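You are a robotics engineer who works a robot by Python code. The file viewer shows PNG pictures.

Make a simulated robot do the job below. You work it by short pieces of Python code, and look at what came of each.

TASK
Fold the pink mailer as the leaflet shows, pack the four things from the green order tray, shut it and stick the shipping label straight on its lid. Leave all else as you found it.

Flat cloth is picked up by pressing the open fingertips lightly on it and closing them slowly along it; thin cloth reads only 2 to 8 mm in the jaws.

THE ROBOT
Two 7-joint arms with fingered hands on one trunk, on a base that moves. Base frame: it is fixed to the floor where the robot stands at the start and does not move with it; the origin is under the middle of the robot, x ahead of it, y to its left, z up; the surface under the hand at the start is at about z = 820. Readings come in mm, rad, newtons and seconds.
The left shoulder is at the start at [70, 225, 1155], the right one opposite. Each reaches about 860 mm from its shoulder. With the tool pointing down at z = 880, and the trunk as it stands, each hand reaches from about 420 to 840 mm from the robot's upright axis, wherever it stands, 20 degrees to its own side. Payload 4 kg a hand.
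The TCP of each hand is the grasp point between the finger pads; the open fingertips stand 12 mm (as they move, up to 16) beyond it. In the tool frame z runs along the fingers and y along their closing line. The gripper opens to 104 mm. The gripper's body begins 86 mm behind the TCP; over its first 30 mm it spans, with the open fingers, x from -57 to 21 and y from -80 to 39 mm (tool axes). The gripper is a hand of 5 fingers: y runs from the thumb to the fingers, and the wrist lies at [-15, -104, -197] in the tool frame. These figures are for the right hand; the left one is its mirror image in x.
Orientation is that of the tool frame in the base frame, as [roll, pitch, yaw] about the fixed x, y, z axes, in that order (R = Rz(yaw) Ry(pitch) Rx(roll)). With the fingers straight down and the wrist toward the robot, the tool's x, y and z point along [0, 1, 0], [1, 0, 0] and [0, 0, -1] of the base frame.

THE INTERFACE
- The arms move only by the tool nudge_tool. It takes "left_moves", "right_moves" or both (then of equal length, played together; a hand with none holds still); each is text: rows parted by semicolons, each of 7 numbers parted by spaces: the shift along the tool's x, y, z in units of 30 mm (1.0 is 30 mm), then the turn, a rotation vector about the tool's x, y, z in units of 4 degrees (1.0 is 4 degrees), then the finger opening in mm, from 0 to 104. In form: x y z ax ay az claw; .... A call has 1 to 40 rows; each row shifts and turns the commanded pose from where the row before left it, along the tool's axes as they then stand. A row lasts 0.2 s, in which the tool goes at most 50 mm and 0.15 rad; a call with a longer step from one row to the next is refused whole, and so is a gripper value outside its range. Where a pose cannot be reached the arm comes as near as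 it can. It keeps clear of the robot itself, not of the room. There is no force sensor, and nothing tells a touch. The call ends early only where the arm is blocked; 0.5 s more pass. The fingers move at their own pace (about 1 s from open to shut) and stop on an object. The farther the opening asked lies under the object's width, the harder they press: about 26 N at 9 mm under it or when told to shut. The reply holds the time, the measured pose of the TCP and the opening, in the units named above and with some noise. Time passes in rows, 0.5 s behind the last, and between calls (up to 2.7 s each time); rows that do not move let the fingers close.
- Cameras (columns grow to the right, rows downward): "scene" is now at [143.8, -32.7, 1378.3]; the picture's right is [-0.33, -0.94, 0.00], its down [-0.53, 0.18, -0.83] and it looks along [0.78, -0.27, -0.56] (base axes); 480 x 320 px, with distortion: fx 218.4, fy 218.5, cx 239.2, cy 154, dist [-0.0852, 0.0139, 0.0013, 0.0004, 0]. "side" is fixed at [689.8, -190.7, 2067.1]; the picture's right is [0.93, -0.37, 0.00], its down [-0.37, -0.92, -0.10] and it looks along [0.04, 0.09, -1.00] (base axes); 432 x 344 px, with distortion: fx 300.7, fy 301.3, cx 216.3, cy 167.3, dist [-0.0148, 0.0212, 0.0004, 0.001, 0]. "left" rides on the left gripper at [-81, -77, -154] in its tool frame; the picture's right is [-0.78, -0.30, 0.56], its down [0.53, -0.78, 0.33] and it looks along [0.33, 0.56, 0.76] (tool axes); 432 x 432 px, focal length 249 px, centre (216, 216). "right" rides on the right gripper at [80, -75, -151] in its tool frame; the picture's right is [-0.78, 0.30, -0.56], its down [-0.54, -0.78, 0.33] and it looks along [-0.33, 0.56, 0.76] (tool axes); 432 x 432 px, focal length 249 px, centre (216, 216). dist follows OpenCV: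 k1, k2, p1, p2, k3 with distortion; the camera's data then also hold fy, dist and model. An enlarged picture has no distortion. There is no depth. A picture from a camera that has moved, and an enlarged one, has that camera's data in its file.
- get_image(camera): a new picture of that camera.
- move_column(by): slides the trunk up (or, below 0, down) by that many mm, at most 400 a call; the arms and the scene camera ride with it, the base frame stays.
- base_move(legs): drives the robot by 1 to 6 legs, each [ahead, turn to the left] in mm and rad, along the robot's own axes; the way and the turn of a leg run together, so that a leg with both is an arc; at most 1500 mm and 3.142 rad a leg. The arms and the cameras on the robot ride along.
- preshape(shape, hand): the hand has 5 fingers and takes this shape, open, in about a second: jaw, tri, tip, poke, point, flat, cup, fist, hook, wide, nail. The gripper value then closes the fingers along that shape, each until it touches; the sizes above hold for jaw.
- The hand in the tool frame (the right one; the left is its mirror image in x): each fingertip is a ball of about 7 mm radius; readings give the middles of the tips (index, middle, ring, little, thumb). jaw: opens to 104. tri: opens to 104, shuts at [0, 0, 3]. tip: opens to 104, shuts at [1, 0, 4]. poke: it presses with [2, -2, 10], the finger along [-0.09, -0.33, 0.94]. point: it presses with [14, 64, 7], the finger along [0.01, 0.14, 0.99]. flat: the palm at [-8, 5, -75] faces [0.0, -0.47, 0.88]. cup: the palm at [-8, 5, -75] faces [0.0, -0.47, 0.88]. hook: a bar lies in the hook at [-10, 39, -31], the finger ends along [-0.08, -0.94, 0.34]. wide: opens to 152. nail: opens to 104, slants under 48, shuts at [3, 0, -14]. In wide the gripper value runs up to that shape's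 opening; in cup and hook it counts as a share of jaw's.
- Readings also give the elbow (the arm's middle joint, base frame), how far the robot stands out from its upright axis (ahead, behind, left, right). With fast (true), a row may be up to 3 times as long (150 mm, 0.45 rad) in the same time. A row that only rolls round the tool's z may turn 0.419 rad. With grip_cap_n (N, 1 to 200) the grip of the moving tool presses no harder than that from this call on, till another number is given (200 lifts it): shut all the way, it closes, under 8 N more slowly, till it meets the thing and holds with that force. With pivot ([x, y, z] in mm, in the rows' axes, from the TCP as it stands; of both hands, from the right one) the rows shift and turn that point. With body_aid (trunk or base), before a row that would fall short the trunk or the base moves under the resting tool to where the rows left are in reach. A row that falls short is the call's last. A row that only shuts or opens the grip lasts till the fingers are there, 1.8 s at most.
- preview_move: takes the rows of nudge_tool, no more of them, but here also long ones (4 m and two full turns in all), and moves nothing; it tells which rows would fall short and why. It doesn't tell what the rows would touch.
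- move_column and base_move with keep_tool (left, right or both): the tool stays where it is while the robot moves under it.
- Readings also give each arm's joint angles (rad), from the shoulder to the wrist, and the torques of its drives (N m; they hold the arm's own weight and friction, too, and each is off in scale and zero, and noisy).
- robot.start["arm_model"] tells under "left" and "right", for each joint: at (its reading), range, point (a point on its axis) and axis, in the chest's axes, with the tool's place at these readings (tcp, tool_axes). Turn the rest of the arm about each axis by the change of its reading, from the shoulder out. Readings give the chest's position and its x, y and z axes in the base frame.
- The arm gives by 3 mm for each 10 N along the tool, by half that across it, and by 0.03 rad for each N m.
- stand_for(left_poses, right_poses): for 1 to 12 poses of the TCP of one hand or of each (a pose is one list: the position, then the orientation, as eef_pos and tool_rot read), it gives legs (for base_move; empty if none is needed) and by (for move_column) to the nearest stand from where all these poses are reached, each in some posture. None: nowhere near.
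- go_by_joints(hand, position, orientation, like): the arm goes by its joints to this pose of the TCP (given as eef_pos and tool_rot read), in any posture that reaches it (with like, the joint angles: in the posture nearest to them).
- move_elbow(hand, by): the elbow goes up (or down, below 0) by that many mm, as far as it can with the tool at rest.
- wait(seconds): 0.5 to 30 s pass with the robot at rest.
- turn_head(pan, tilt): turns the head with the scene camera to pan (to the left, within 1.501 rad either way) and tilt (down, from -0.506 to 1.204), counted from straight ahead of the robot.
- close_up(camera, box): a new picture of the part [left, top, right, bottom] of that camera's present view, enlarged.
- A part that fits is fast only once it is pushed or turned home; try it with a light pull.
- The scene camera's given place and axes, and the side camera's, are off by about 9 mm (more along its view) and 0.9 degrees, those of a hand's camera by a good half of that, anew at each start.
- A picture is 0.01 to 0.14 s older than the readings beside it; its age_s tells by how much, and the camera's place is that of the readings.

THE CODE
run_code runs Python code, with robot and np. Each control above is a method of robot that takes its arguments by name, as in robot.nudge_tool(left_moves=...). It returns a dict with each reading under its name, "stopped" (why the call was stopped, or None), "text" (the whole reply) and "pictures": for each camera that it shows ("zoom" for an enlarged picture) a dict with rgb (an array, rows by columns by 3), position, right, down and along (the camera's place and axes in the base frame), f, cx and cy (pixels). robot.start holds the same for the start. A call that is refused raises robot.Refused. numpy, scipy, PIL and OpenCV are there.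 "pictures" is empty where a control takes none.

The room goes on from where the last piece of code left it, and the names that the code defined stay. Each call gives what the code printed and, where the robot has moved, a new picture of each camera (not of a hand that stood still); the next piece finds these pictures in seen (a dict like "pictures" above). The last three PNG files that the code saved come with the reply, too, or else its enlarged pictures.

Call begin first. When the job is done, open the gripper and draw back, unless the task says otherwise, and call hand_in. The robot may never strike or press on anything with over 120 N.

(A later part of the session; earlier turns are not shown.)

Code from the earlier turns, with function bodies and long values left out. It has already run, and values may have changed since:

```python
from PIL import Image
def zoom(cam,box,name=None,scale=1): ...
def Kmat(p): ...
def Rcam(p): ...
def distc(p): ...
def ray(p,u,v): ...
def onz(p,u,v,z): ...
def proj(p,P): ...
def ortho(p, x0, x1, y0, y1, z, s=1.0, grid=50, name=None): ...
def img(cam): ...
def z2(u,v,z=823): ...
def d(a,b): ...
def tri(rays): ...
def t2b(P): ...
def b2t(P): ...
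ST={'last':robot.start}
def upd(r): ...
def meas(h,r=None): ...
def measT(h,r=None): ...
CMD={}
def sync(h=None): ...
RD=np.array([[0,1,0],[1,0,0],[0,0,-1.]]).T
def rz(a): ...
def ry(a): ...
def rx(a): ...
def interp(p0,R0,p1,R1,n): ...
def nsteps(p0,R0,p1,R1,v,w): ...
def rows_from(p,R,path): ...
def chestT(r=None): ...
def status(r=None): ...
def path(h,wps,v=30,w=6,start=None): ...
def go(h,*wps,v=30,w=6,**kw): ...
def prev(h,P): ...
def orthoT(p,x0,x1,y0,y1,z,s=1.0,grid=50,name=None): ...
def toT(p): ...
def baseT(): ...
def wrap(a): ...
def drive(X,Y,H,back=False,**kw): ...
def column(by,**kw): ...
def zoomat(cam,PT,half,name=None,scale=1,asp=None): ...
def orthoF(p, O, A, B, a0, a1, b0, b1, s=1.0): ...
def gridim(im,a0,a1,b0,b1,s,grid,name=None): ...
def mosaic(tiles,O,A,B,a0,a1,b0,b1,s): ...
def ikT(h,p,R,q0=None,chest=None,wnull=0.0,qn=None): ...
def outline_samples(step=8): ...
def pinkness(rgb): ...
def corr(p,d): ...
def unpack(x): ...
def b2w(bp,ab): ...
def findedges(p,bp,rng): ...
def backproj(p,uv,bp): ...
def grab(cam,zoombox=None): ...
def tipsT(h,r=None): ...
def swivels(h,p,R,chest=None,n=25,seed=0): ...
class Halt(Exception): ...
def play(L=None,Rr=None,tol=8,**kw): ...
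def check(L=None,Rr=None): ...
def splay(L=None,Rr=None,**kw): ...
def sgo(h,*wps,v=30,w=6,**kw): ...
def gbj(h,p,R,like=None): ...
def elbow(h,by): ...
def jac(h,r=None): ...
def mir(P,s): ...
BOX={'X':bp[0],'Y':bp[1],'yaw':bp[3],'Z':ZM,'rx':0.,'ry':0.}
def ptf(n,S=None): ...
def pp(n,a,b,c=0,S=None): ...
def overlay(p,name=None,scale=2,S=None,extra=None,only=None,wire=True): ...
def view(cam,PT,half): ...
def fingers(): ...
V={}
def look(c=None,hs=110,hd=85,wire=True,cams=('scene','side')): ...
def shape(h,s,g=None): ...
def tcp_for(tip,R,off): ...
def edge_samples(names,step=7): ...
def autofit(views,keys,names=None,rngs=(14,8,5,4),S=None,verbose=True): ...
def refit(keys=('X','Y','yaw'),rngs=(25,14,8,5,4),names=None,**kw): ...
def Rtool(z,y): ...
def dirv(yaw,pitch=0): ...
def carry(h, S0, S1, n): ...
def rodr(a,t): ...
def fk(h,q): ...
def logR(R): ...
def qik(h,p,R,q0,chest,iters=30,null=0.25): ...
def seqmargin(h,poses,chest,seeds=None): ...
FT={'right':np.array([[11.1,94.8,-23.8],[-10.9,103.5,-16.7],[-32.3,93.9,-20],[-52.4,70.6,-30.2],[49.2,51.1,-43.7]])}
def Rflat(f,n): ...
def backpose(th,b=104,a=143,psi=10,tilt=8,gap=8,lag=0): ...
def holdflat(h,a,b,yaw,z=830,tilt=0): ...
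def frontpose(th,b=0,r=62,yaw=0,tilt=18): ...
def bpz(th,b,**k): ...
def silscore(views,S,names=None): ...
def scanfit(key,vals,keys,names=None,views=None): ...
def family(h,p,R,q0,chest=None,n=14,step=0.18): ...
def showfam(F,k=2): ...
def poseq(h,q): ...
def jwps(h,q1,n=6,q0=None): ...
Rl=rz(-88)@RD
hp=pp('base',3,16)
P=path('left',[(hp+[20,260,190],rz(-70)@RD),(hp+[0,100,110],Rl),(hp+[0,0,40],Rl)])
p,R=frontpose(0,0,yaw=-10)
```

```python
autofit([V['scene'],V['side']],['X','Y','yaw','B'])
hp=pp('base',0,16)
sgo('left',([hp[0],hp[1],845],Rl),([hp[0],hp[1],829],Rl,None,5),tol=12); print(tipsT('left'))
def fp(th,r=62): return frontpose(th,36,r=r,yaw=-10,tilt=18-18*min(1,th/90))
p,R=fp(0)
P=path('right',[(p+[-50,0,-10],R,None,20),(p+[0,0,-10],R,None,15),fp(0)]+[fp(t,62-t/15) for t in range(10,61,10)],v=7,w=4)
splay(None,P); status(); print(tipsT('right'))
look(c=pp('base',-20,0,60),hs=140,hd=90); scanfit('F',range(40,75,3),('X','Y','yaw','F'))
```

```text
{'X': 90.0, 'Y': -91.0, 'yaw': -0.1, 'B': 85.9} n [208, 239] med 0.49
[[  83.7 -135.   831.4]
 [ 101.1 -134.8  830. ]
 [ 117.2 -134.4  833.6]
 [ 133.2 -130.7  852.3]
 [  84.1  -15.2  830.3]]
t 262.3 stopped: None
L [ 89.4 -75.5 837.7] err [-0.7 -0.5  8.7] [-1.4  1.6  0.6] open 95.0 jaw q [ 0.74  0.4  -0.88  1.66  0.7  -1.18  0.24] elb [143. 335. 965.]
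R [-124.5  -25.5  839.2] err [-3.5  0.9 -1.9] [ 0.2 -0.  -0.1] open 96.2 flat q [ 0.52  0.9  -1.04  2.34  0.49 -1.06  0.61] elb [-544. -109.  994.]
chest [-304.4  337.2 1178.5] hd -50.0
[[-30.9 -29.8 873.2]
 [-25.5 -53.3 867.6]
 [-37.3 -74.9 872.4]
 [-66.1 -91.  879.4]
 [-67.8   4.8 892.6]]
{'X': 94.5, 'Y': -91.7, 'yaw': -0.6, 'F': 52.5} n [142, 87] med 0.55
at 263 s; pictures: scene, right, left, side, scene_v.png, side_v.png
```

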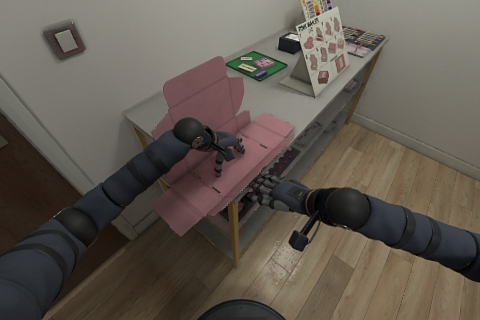

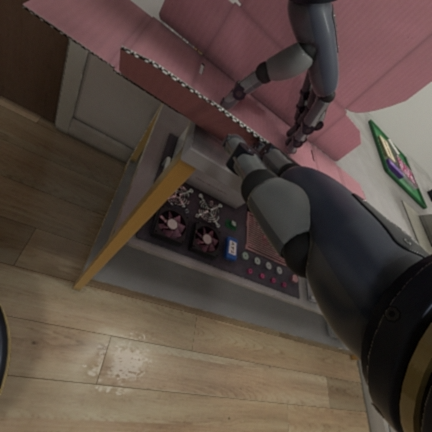

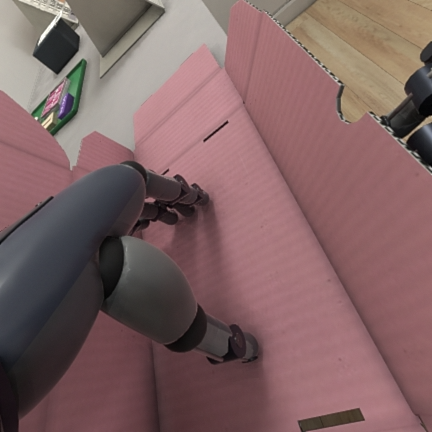

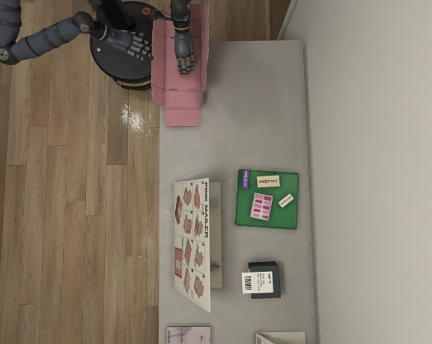

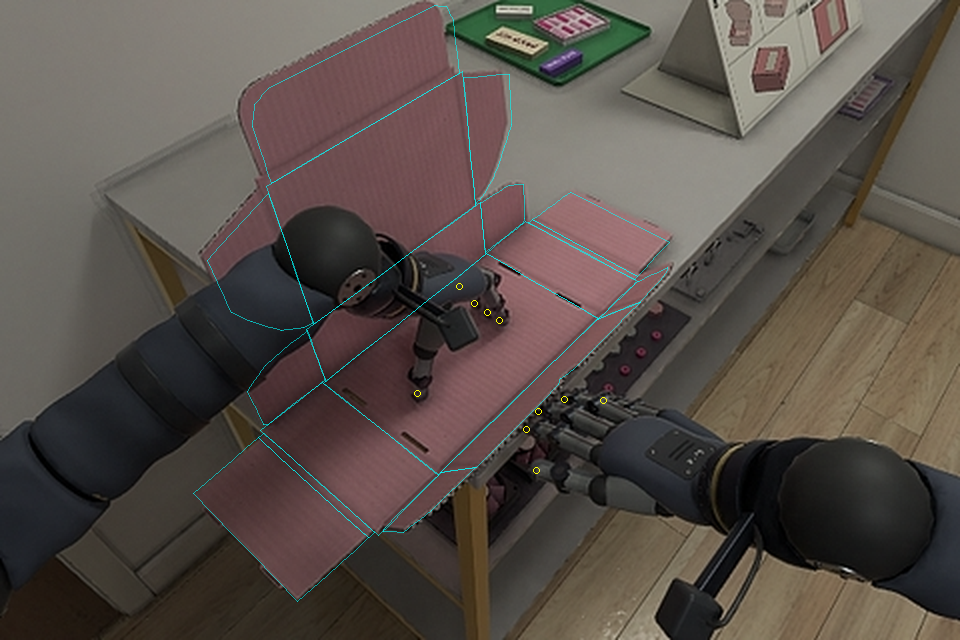

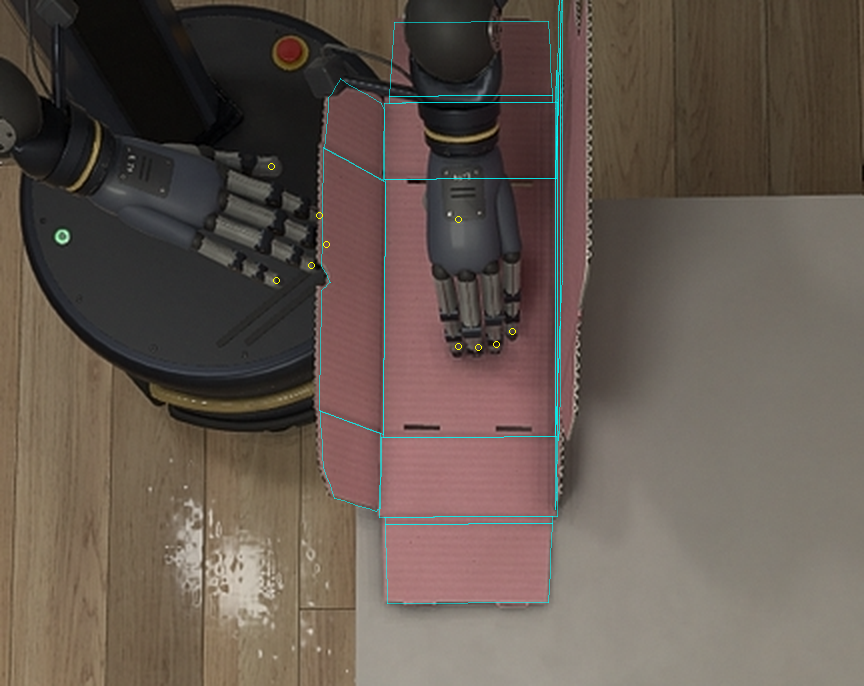

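```python
p,R,_=CMD['left']; sgo('left',(p+[0,0,-2],R),tol=15)
P=path('right',[fp(t,57) for t in range(70,101,10)],v=7,w=4)
splay(None,P,tol=12); status(); print(tipsT('right'))
look(c=pp('base',-20,0,60),hs=140,hd=90); scanfit('F',range(70,115,3),('X','Y','yaw','F','ry','B'))
```

```text
t 268.6 stopped: None
L [ 87.5 -74.8 833.4] err [-2.5  0.2  6.4] [-1.3  2.   0.3] open 95.9 jaw q [ 0.74  0.4  -0.88  1.65  0.7  -1.18  0.23] elb [143. 338. 959.]
R [-82.4 -24.9 863.1] err [-2.1  0.2 -0.3] [-0.  -0.5  0.2] open 96.2 flat q [ 0.69  0.71 -1.05  2.25  0.63 -1.3   0.59] elb [-472. -122.  984.]
chest [-304.3  337.4 1178.6] hd -50.0
[[ 14.1 -30.  888. ]
 [ 19.9 -55.  883.4]
 [  7.4 -75.  887.1]
 [-21.  -90.4 896.9]
 [-20.7   4.4 911.3]]
{'X': 99.3, 'Y': -86.6, 'yaw': -3.3, 'F': 77.8, 'ry': 10.0, 'B': 97.3} n [43, 39] med 0.55
at 270 s; pictures: scene, right, left, side, scene_v.png, side_v.png
```

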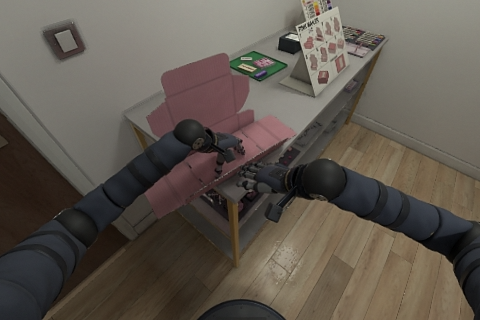

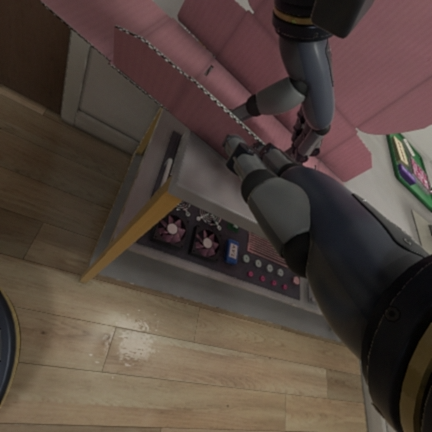

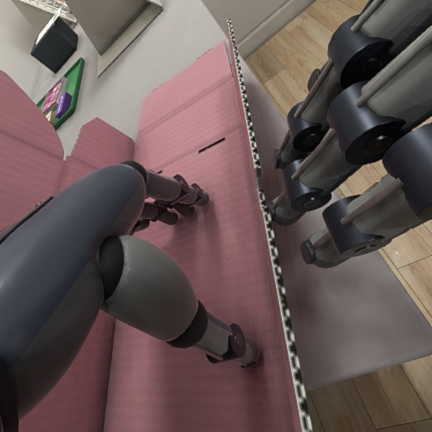

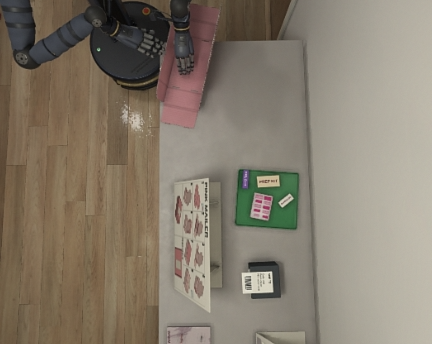

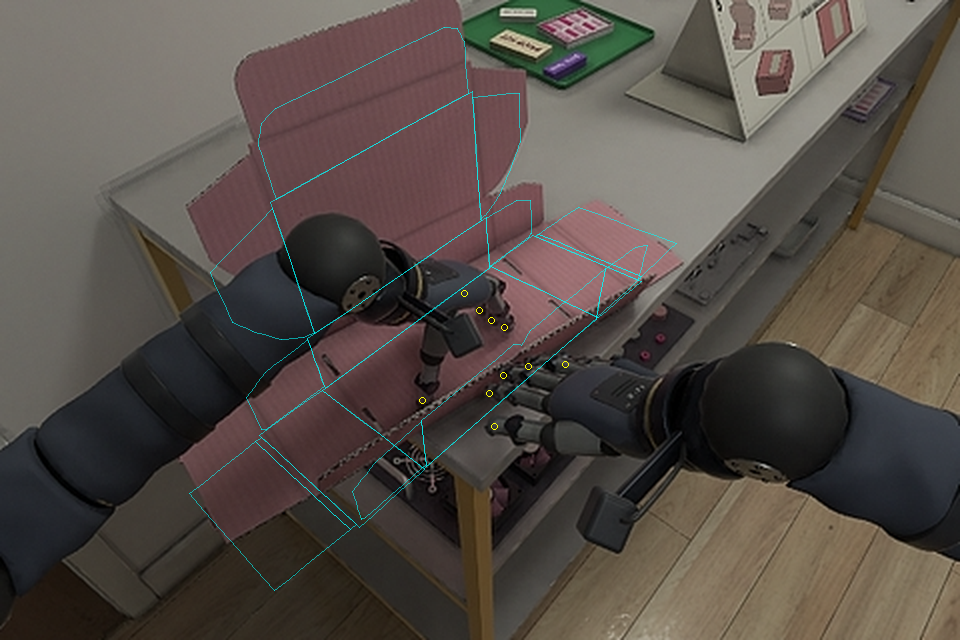

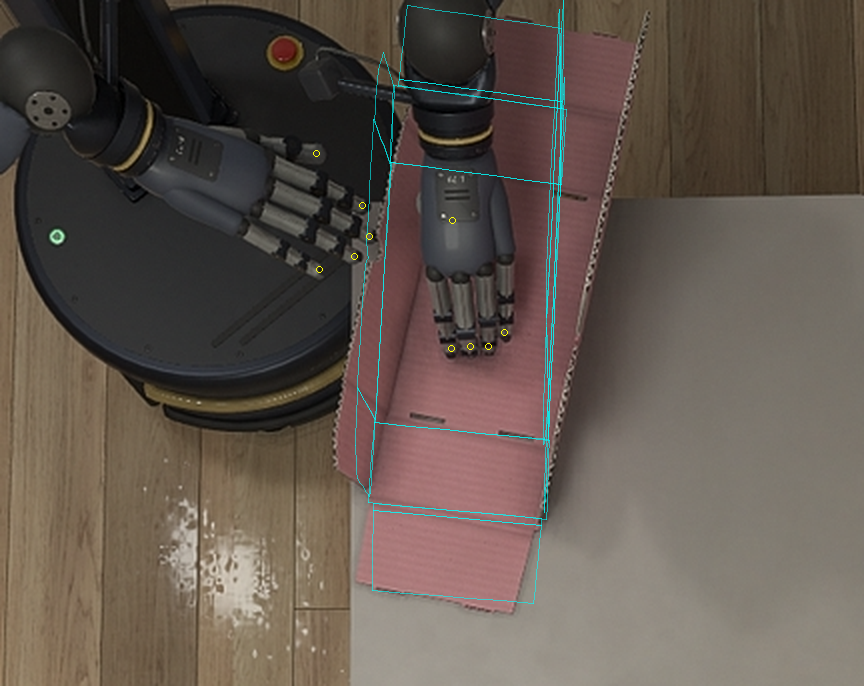

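```python
def gfit(keys,ranges,views=None,names=None,iters=3,fitkeys=None):
    views=views or [V['scene'],V['side']]
    for it in range(iters):
        for k,rg in zip(keys,ranges):
            rg=rg/(1.6**it); vals=BOX[k]+np.linspace(-rg,rg,9); sc=[]
            for v in vals:
                S=dict(BOX); S[k]=v; sc.append(silscore(views,S))
            BOX[k]=float(vals[int(np.argmax(sc))])
    autofit(views,list(fitkeys or keys),names)
    for k in ('scene','side'): overlay(V[k],k+'_v.png',extra=fingers())
BOX.update(X=128,Y=-95,yaw=-11,ry=0,B=86,F=70)
gfit(['X','Y','yaw','F','B'],[15,15,6,20,8])
def force(h,t1,t0):
    J=jac(h)[:3]; return np.linalg.lstsq(J.T,-(np.array(t1)-np.array(t0)),rcond=None)[0]
t1=np.mean([upd(robot.wait(seconds=0.5))['right_joint torques'] for i in range(3)],0)
p,R,_=CMD['right']; sgo('right',(p+[-35,0,-20],R),v=8,tol=12)
t0=np.mean([upd(robot.wait(seconds=0.5))['right_joint torques'] for i in range(3)],0)
print(t1-t0,force('right',t1,t0))
look(c=pp('base',-20,0,60),hs=140,hd=90); BOX['F']=40; gfit(['X','Y','yaw','F','B'],[6,6,3,20,5])
```

```text
{'X': 123.8, 'Y': -93.1, 'yaw': -12.4, 'F': 71.7, 'B': 83.9} n [239, 197] med 0.4
[ 1.5 -1.4  0.3 -1.  -0.2  0.2  0. ] [-6.1  1.2  2.2]
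{'X': 121.4, 'Y': -92.9, 'yaw': -12.0, 'F': 52.9, 'B': 83.2} n [189, 241] med 0.66
at 278 s; pictures: scene, right, side, scene_v.png, side_v.png
```

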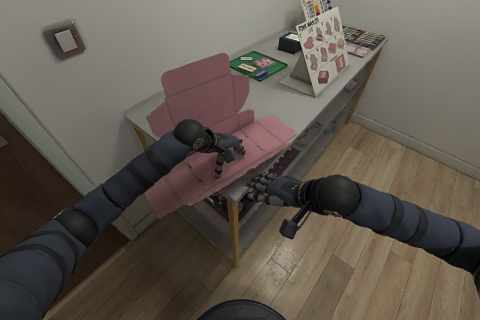

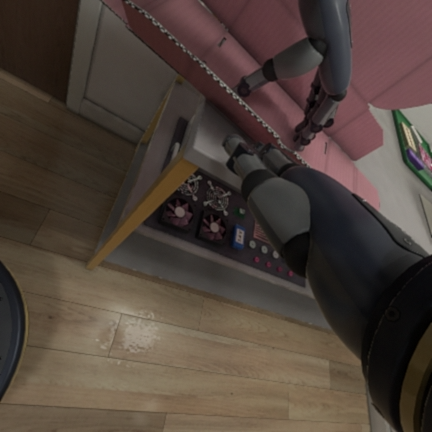

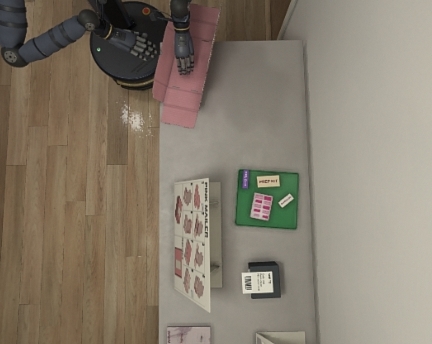

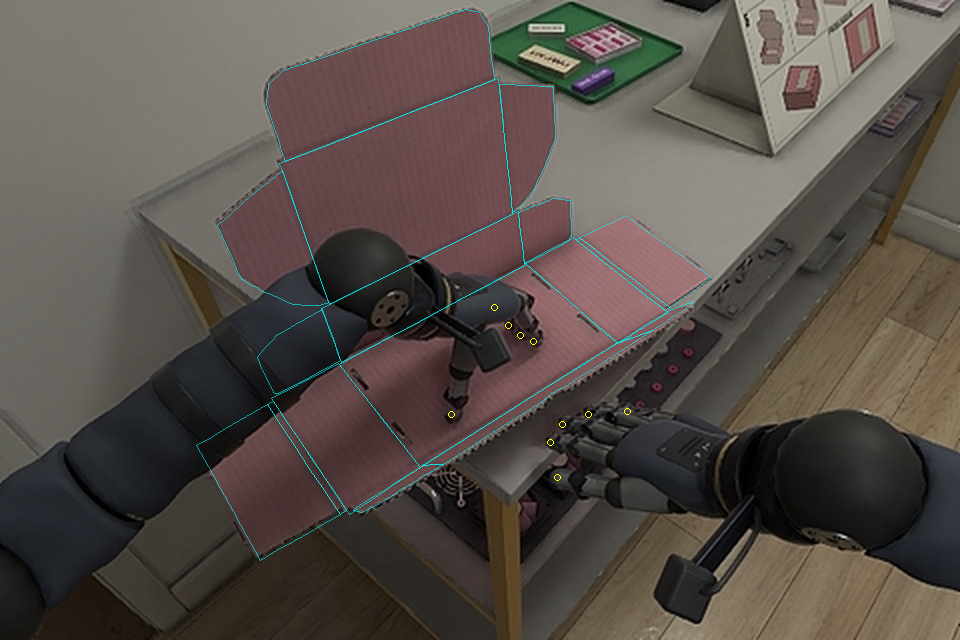

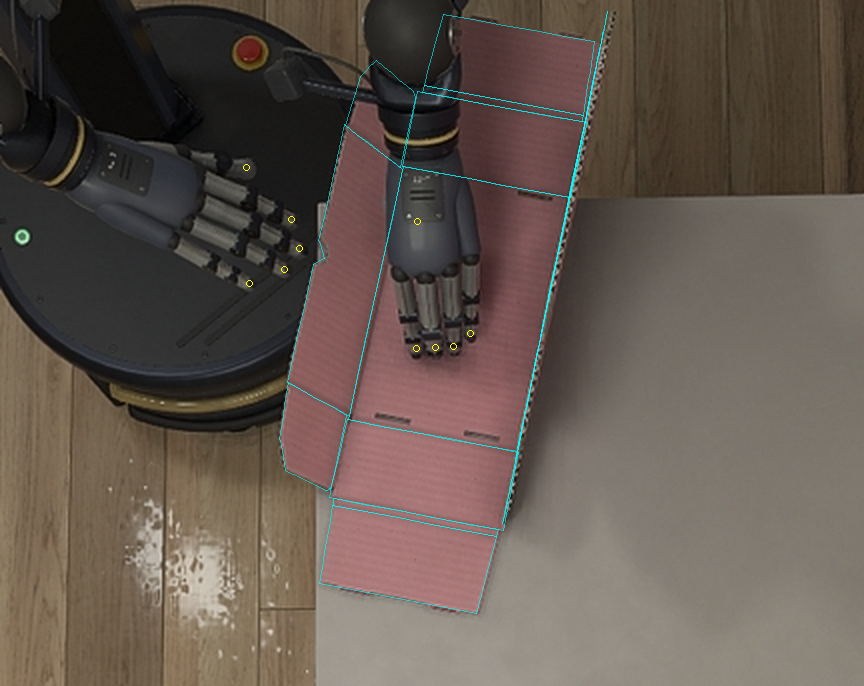

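```python
p,R,_=CMD['left']; sgo('left',(p+[0,0,25],R),v=8,tol=12)
Rl=rz(BOX['yaw']-88)@RD
hp=pp('base',-2,25)
sgo('left',([hp[0],hp[1],850],Rl),v=15)
look(c=pp('base',-20,0,60),hs=140,hd=90); gfit(['X','Y','yaw','F','B'],[4,4,2,5,4],iters=1)
hp=pp('base',-2,25)
sgo('left',([hp[0],hp[1],842],Rl),v=15)
t0=np.array(ST['last']['left_joint torques'])
for z in (828,822,817):
    r=sgo('left',([hp[0],hp[1],z],Rl),v=5,tol=25); print(z,measT('left')[0],tipsT('left')[:,2],force('left',r['left_joint torques'],t0),r['left_opening'])
status(); print(tipsT('left'))
```

```text
{'X': 124.2, 'Y': -92.8, 'yaw': -12.5, 'F': 50.4, 'B': 84.0} n [230, 196] med 0.47
828 [123.5 -67.7 833. ] [831.6 831.9 834.  852.8 830.2] [0.7 1.1 6.9] 95.3
822 [123.4 -66.7 833.2] [832.4 830.4 834.9 853.7 829.8] [ 0.3  8.2 18.2] 93.2
817 [123.4 -66.6 833.2] [832.2 830.3 834.8 853.6 830.6] [-0.2  9.2 25. ] 93.2
t 289.5 stopped: None
L [123.4 -66.6 833.2] err [-4.3  1.3 16.2] [-1.6  1.6  0.4] open 93.2 jaw q [ 0.78  0.46 -0.85  1.53  0.97 -1.1  -0.14] elb [160. 342. 974.]
R [-119.5  -22.3  843.9] err [-4.3  2.7  0.5] [0.  0.  0.2] open 96.2 flat q [ 0.6   0.82 -1.05  2.3   0.6  -1.23  0.58] elb [-512. -118.  990.]
chest [-306.8  339.8 1179.3] hd -49.9
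[[ 107.5 -123.9  832.2]
 [ 124.3 -126.6  830.3]
 [ 140.3 -130.3  834.8]
 [ 156.6 -129.7  853.6]
 [ 133.4   -8.1  830.6]]
at 290 s; pictures: scene, left, side, scene_v.png, side_v.png
```

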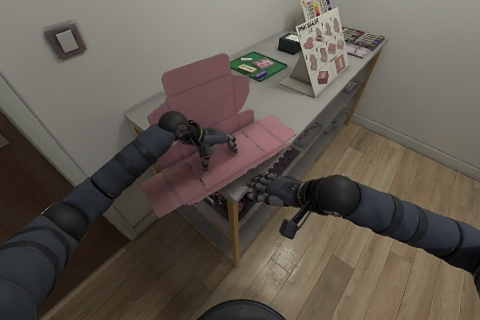

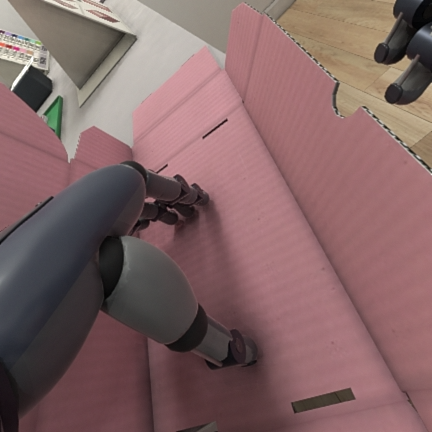

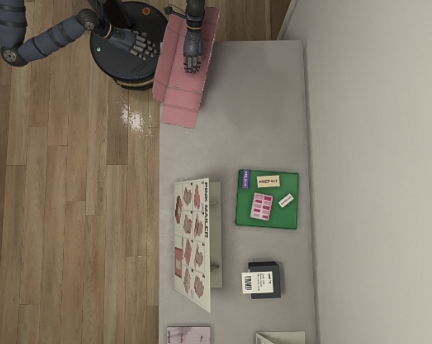

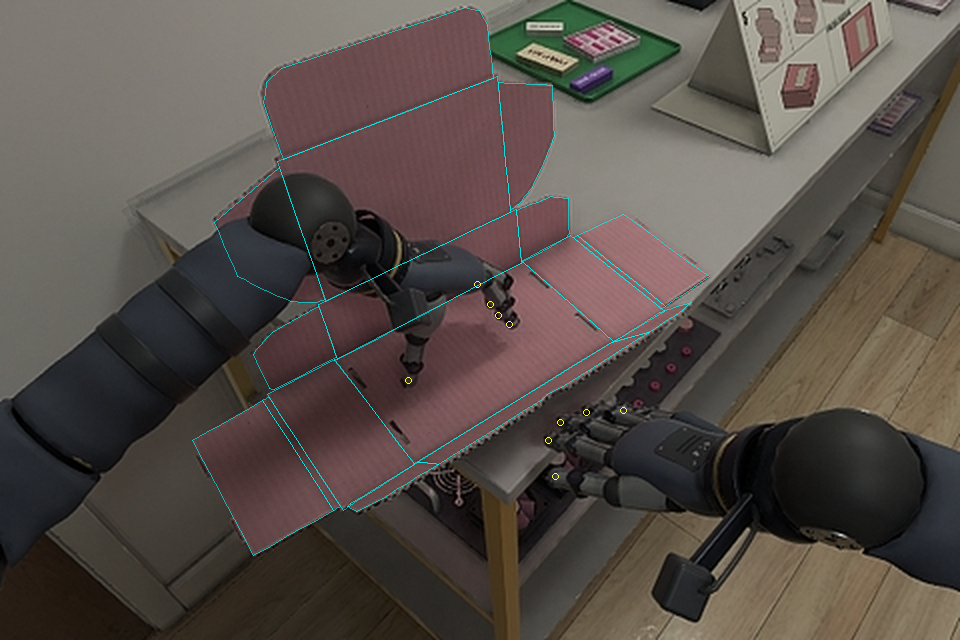

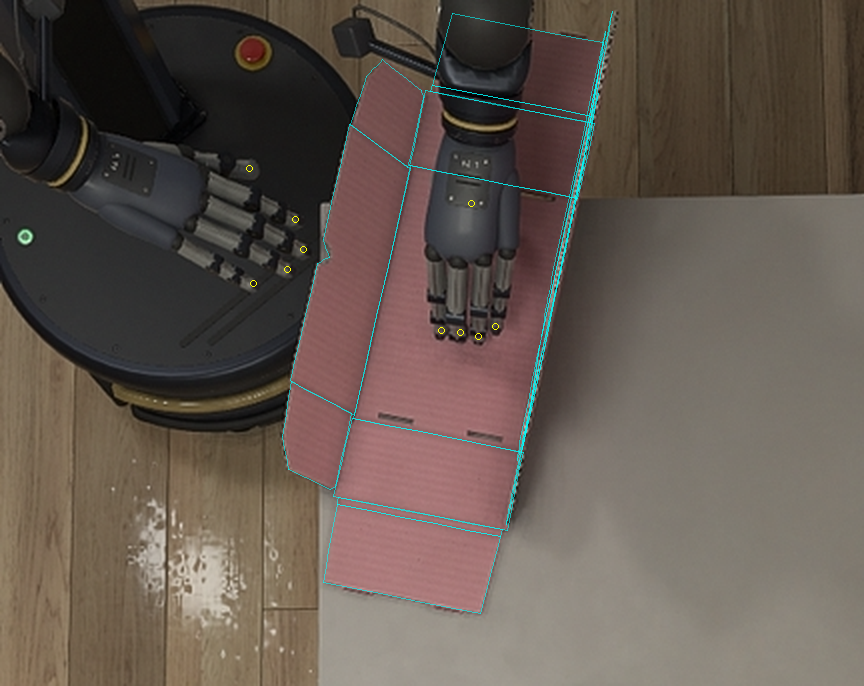

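```python
def fp(th,r=56,b=18): return frontpose(th,b,r=r,yaw=-4,tilt=18-18*min(1,th/90))
P=path('right',[fp(35)+(None,15)]+[fp(t) for t in range(45,106,10)],v=7,w=4)
splay(None,P,tol=12); status(); print(tipsT('right'))
look(c=pp('base',-20,0,60),hs=140,hd=90); BOX['F']=95; gfit(['X','Y','yaw','F','B'],[10,6,4,20,4])
```

```text
t 295.8 stopped: None
L [123.2 -67.2 833.3] err [-4.5  0.7 16.3] [-1.9  1.5  0.3] open 94.5 jaw q [ 0.78  0.46 -0.85  1.53  0.96 -1.1  -0.14] elb [157. 343. 976.]
R [-42.7 -18.8 862.2] err [-5.6  1.3  0.1] [-0.2  0.  -0.1] open 96.2 flat q [ 0.7   0.53 -1.05  2.14  0.52 -1.42  0.67] elb [-422. -110.  963.]
chest [-305.1  338.3 1182. ] hd -50.0
[[ 52.8 -34.  887. ]
 [ 56.5 -58.5 885.2]
 [ 41.3 -78.2 885.6]
 [ 11.5 -91.3 896.8]
 [ 22.2   3.9 909.8]]
{'X': 124.5, 'Y': -93.4, 'yaw': -12.5, 'F': 103.8, 'B': 84.1} n [219, 215] med 0.51
at 297 s; pictures: scene, right, side, scene_v.png, side_v.png
```

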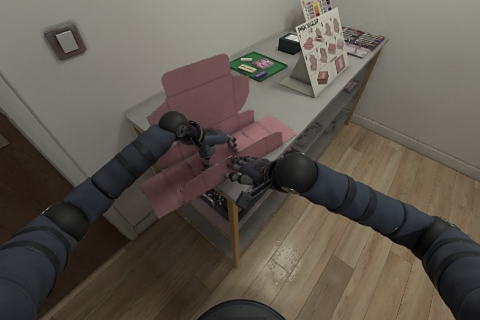

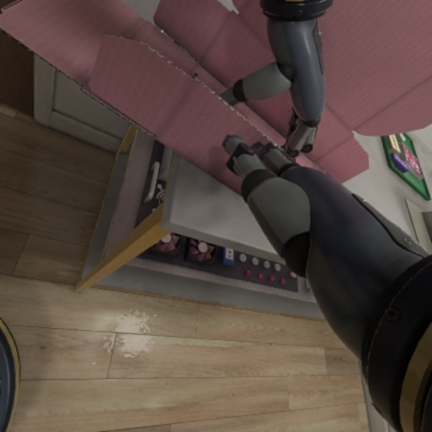

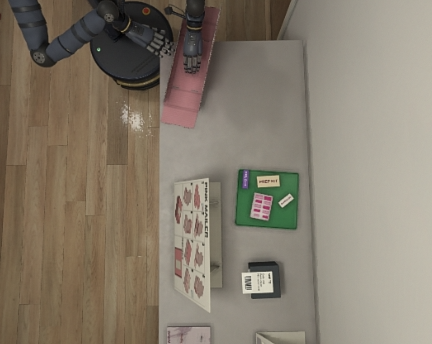

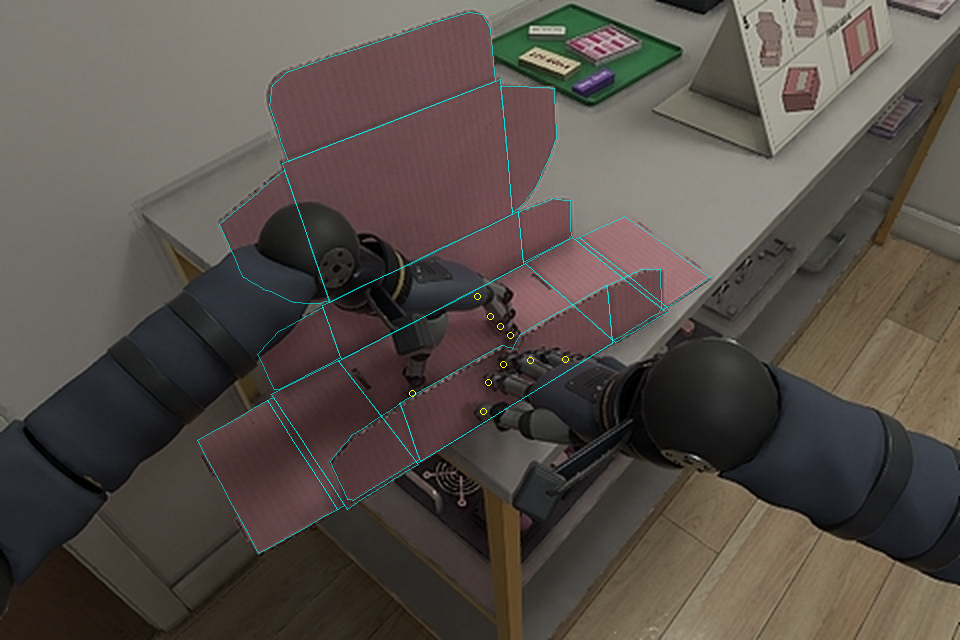

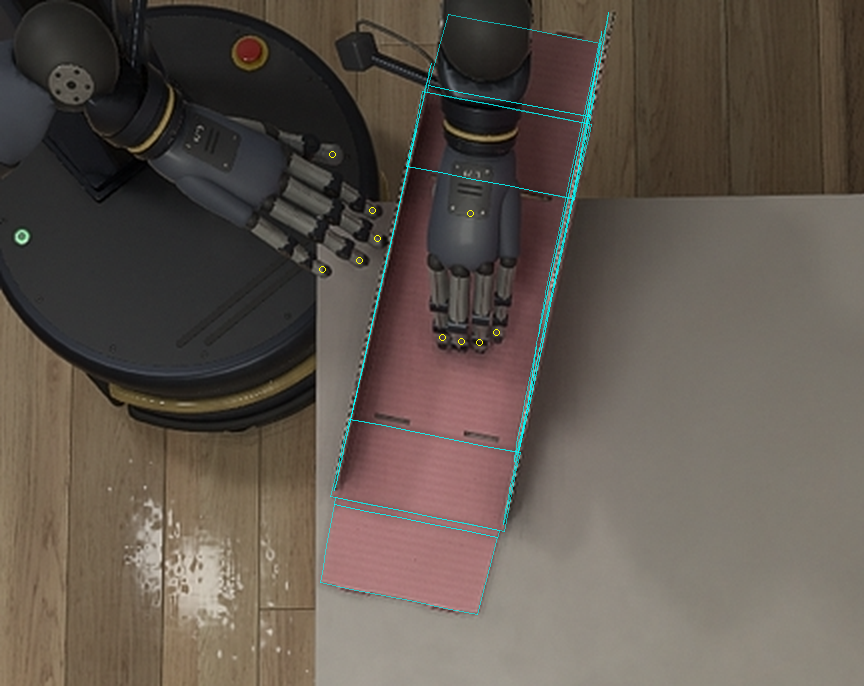

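```python
def fscan(key,lo,hi,keys=None,**kw):
    look(c=pp('base',-10,0,60),hs=140,hd=90,**kw); BOX[key]=(lo+hi)/2
    gfit([key],[(hi-lo)/2],fitkeys=keys or ['X','Y','yaw',key])
splay(None,path('right',[fp(t,55) for t in (112,118,123)],v=7,w=4),tol=12)
fscan('F',105,135)
splay(None,path('right',[fp(t,55) for t in range(115,60,-10)],v=9,w=4),tol=12)
fscan('F',60,110,['X','Y','yaw','F','B'])
```

```text
{'X': 124.6, 'Y': -93.3, 'yaw': -12.5, 'F': 103.8} n [214, 262] med 0.42
{'X': 123.8, 'Y': -93.2, 'yaw': -12.4, 'F': 91.1, 'B': 83.9} n [261, 205] med 0.45
at 308 s; pictures: scene, right, side, scene_v.png, side_v.png
```

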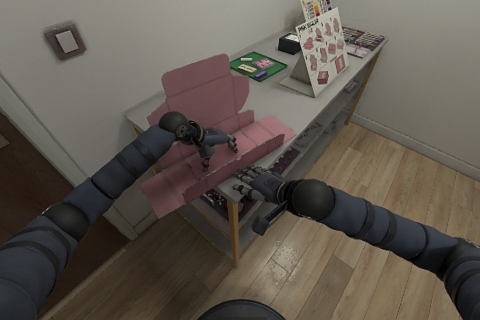

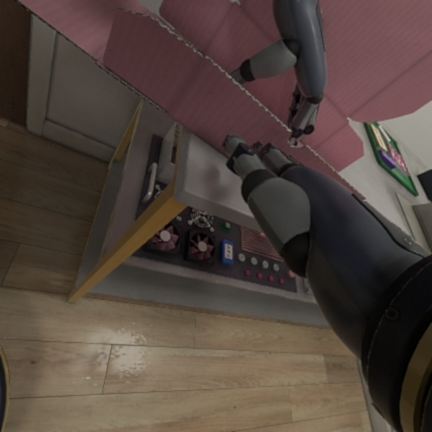

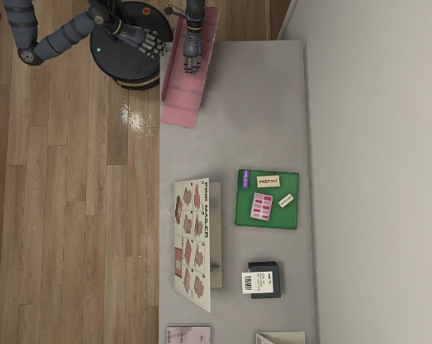

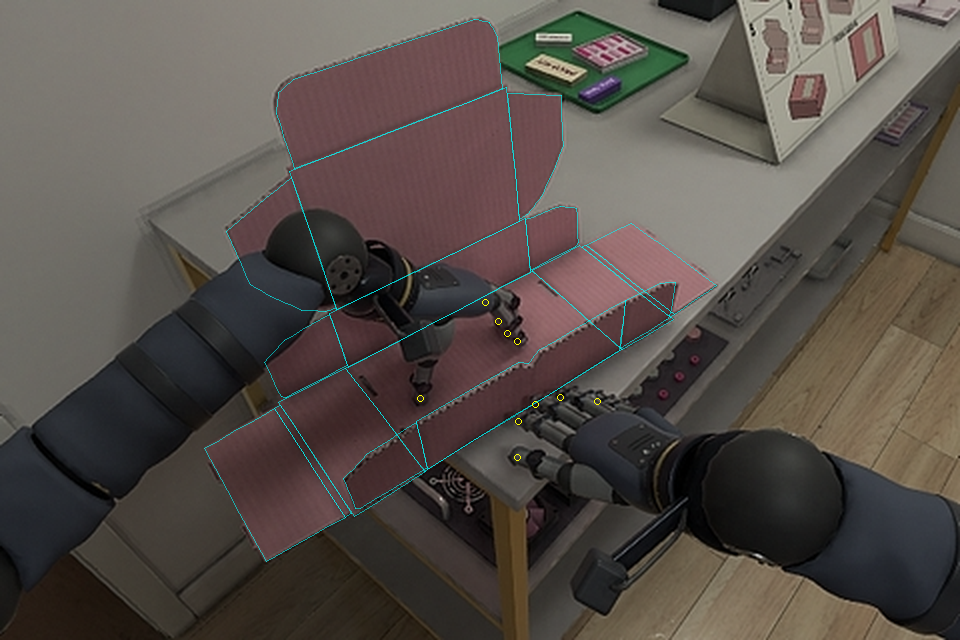

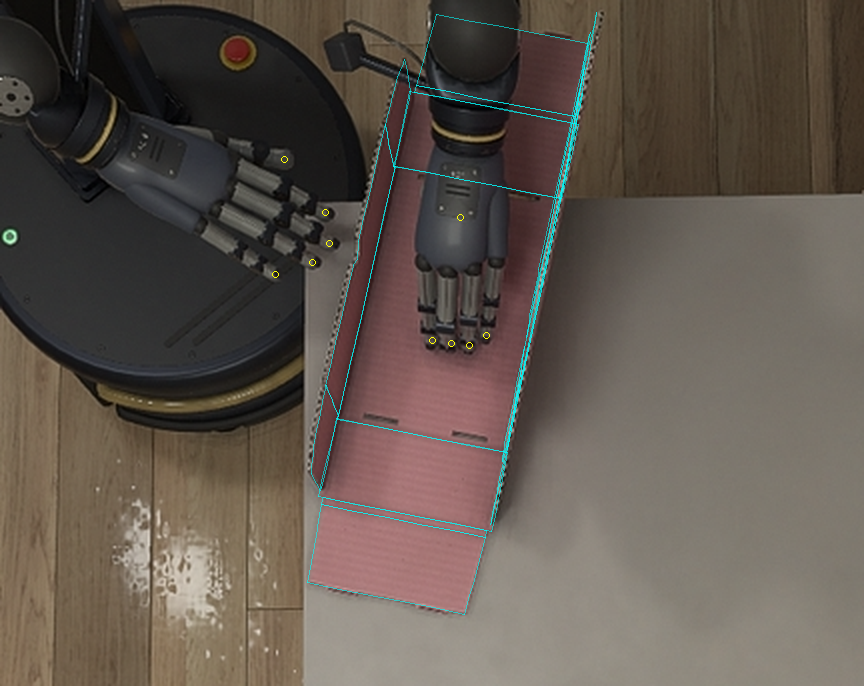

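```python
p,R,_=CMD['left']
sgo('left',(p+[0,0,30],R,None,6),(p+[-10,20,130],R,None,20),(p+[20,260,190],rz(-70)@RD),tol=20)
p,R,_=CMD['right']; sgo('right',(p+[-30,0,110],R),v=20)
shape('right','jaw')
fscan('F',75,100,['X','Y','yaw','F','B'])
Rr=rz(BOX['yaw'])@RD
g=pp('F',-77-48,-28); print(g)
sgo('right',(g+[0,0,70],Rr,40)); status()
look(c=pp('base',-10,0,60),hs=140,hd=90)
```

```text
{'X': 124.2, 'Y': -93.0, 'yaw': -12.5, 'F': 90.9, 'B': 84.0} n [266, 225] med 0.37
[  43.6 -103.8  870.5]
t 319.2 stopped: None
L [ 149.5  193.7 1006.4] err [ 1.9  1.6 -0.6] [-0.3  2.   0.3] open 102.0 jaw q [ 0.49  1.34 -0.31  2.44  1.24 -1.31  0.63] elb [ 195.  589. 1119.]
R [  42.1 -105.6  939.2] err [-1.5 -1.9 -1.3] [-0.1 -0.   0.1] open 39.6 jaw q [ 0.99  0.41 -0.95  1.76  0.82 -1.38  0.4 ] elb [-348. -139. 1024.]
chest [-303.6  337.8 1180.8] hd -50.0
at 319 s; pictures: scene, right, left, side, scene_v.png, side_v.png
```

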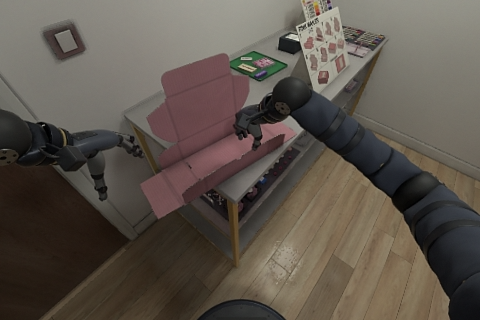

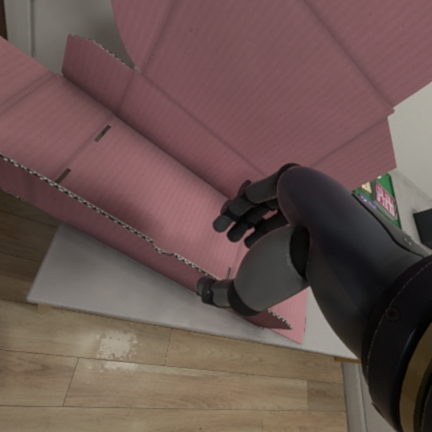

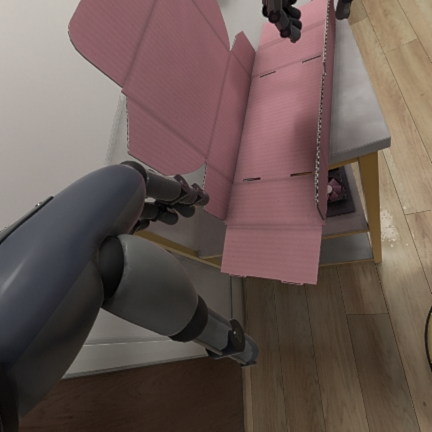

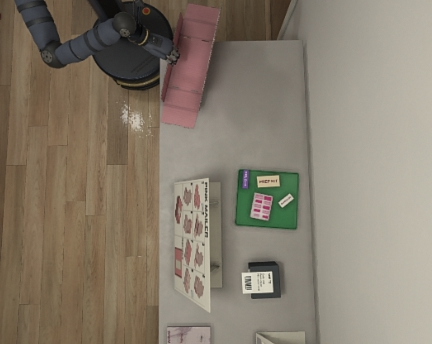

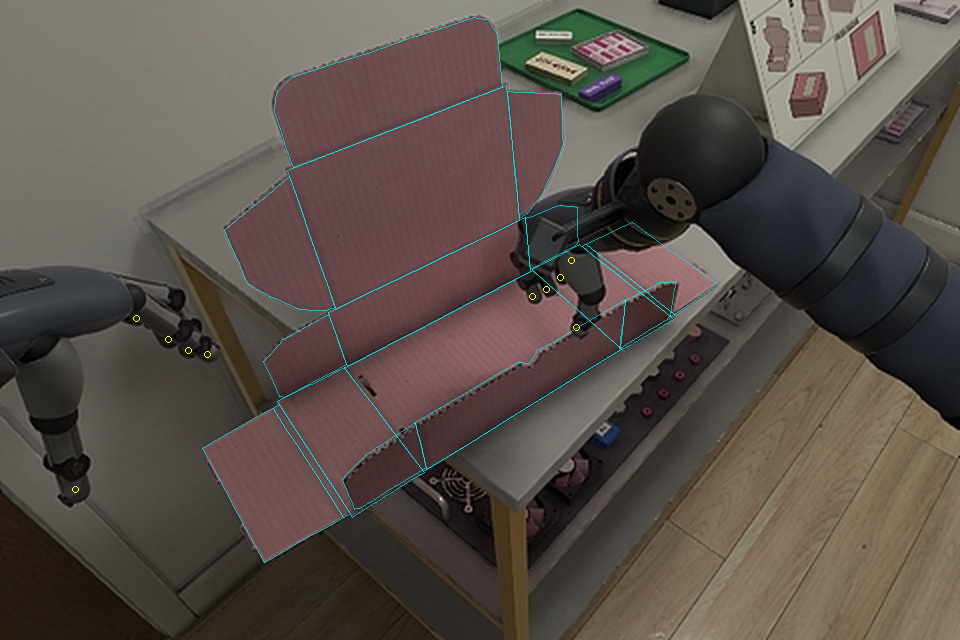

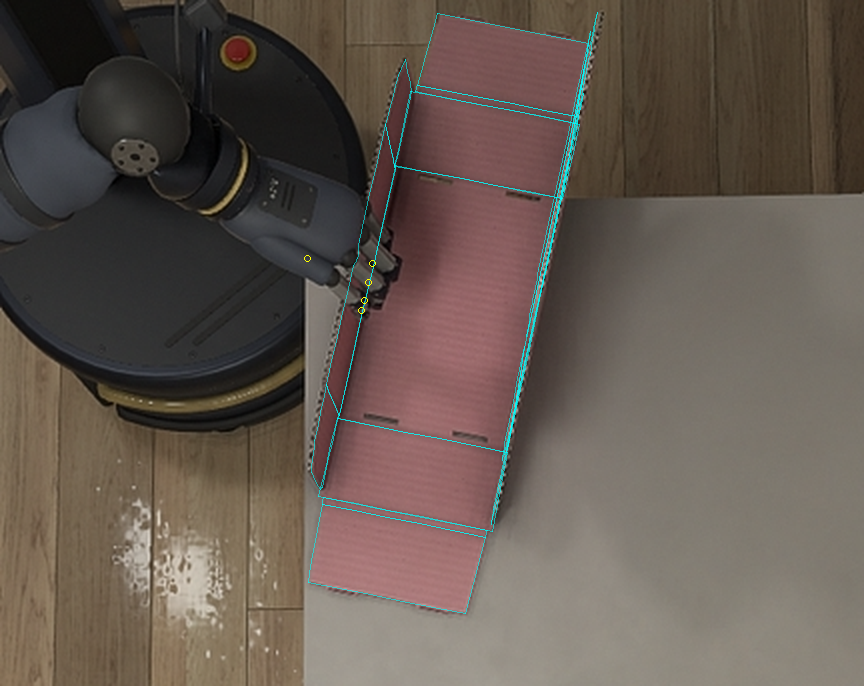

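```python
sync('left')
sgo('right',(g+[-1,0,0],Rr,36),v=15)
go('right',(None,None,0),grip_cap_n=14); print(tipsT('right'))
Sh=dict(BOX); Sh.update(X=108,Y=-107,yaw=-46)
splay(None,carry('right',BOX,Sh,12)); BOX.update(Sh)
go('right',(None,None,36))
p,R,_=CMD['right']; sgo('right',(p+[0,0,70],R),(p+[-130,-60,110],R),v=20)
look(c=pp('base',0,0,60),hs=140,hd=90); gfit(['X','Y','yaw','F','B'],[8,8,5,6,5]); status()
```

```text
[[  45.8  -98.6  865.7]
 [  42.3 -115.6  863.9]
 [  38.1 -132.   867.6]
 [  34.6 -147.2  880.3]
 [  31.9 -102.4  867.1]]
{'X': 104.7, 'Y': -116.2, 'yaw': -51.7, 'F': 85.8, 'B': 82.9} n [252, 223] med 0.31
t 329.9 stopped: None
L [ 149.5  193.5 1006.4] err [-0.1 -0.1  0. ] [0. 0. 0.] open 102.0 jaw q [ 0.5   1.34 -0.31  2.44  1.25 -1.31  0.63] elb [ 195.  589. 1116.]
R [ -96.8 -132.1  981.2] err [-0.8 -1.   0.7] [ 0.1 -0.  -0.1] open 37.2 jaw q [ 0.83  0.59 -0.7   2.21  0.63 -1.85  0.89] elb [-428. -139. 1000.]
chest [-303.3  335.7 1178.7] hd -50.0
at 330 s; pictures: scene, right, side, scene_v.png, side_v.png
```

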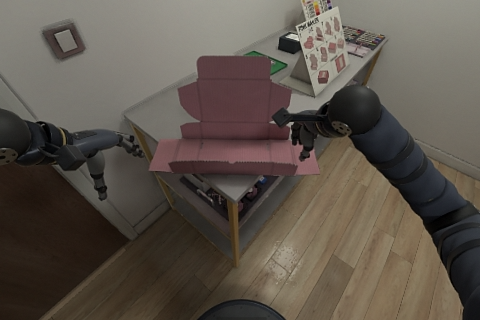

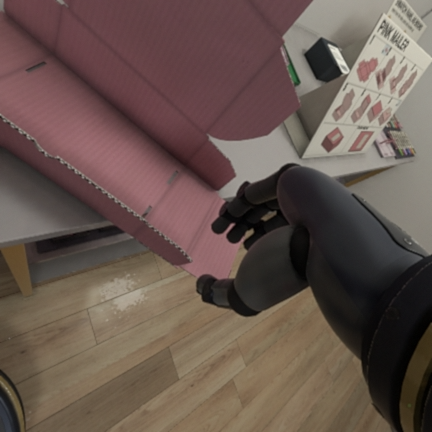

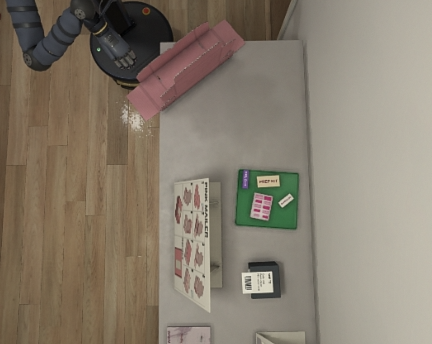

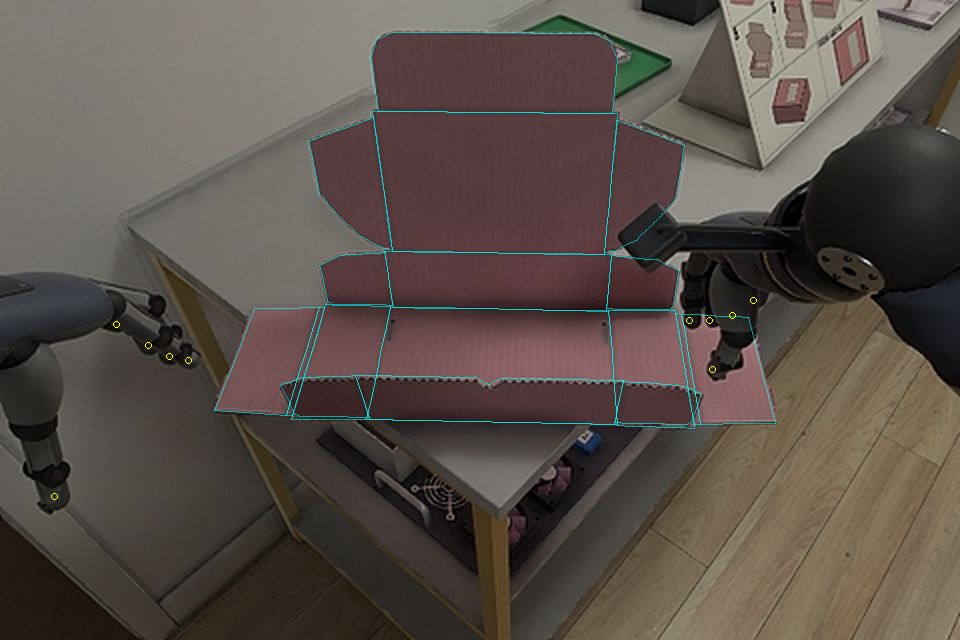

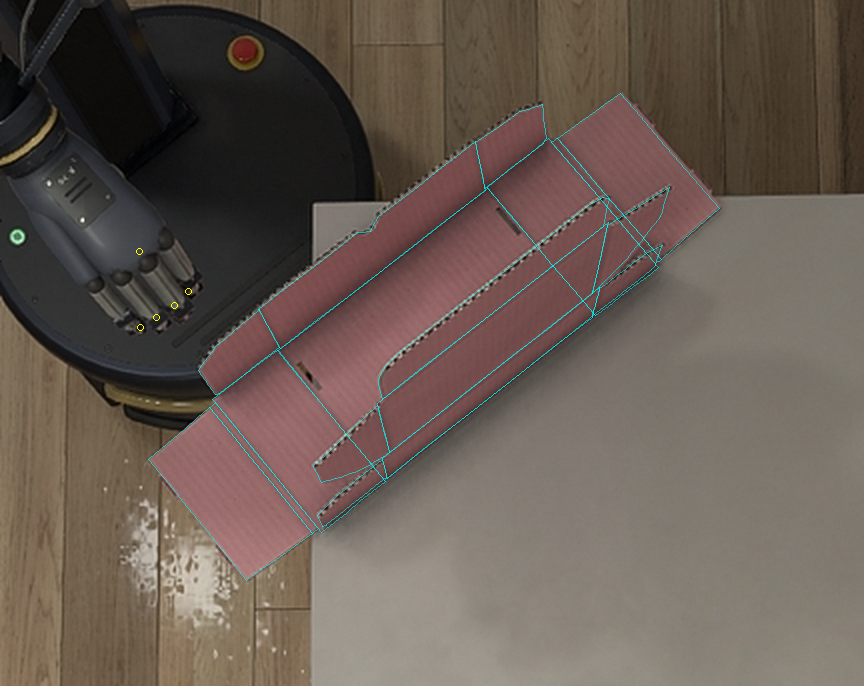

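```python
SG={'left':1,'right':-1}; SN={'left':'L','right':'R'}
def bdir(v): return rz(BOX['yaw'])@np.array(v,float)
def bpt(a,b,h): return pp('base',a,b,h)
def toB(P): R,t=ptf('base'); return (np.asarray(P)-t)@R
def holdjaw(h,z,yaw=78,a=-12,b=15):
    s=SG[h]; p=bpt(a,s*b,0); p[2]=z; return p,rz(BOX['yaw']-s*yaw)@RD
def earpose(h,w,phi,r=49,hh=55,gap=8.5,psi=0,pitch=15,out=0):
    s=SG[h]; n='E'+w+SN[h]; S=dict(BOX); S[n]=phi
    tip=pp(n,(77+hh)*(1 if w=='B' else -1),s*(118+r),-gap,S)+bdir([0,s*out,0])
    f=bdir(rz(s*psi)@np.array([0,-s*np.cos(np.radians(pitch)),-np.sin(np.radians(pitch))]))
    R=Rflat(f,bdir([-1,0,0])); return tcp_for(tip,R,FT[h][1]),R
def sidepose(h,th,r=62,a=-45,slope=10,psi=0,gap=8.5,n=None,S=None,bb=None):
    s=SG[h]; S=dict(S or BOX); S['S'+SN[h]]=th
    tip=pp(n or 'S'+SN[h],a,s*(bb or 121+r),-gap,S); R=rz(BOX['yaw']-s*(90-psi))@ry(slope-28)@RD
    return tcp_for(tip,R,FT[h][1]),R
def sq(h,hh=28,tilt=0,inn=3):
    s=SG[h]; return bpt(0,s*(121-inn),hh),rz(BOX['yaw']-s*90)@ry(-tilt)@RD
PS=[earpose('left','B',-10),earpose('left','B',120),earpose('left','F',-10,psi=15),earpose('left','F',120,psi=15),holdjaw('left',833),sidepose('left',0,psi=20),sidepose('left',90,slope=30,psi=10),sq('left',80,20),sq('left')]
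for dist in (460,500,540):
    for Z in (1100,1160,1220):
        c=bpt(-dist,0,0); c[2]=Z; ch=(c,rz(BOX['yaw'])); print(dist,Z,np.array2string(np.array(seqmargin('left',PS,ch,[np.array([0.1,0.5,0,1.5,1.7,-1.2,0.])])[2]),precision=2))
```

```text
460 1100 [0.05 0.35 0.13 0.46 0.56 0.45 0.34 0.64 0.63]
460 1160 [0.01 0.34 0.25 0.51 0.58 0.51 0.38 0.69 0.68]
Traceback (most recent call last):
  File "code52", line 22, in <module>
    c=bpt(-dist,0,0); c[2]=Z; ch=(c,rz(BOX['yaw'])); print(dist,Z,np.array2string(np.array(seqmargin('left',PS,ch,[np.array([0.1,0.5,0,1.5,1.7,-1.2,0.])])[2]),precision=2))
                                                                                           ~~~~~~~~~~~~~~~~~~~~~~~~~~~~~~~~~~~~~~~~~~~~~~~~~~~~~~~~~~~~~~~^^^
IndexError: tuple index out of range
at 330 s; pictures: none, as the robot has not moved
```

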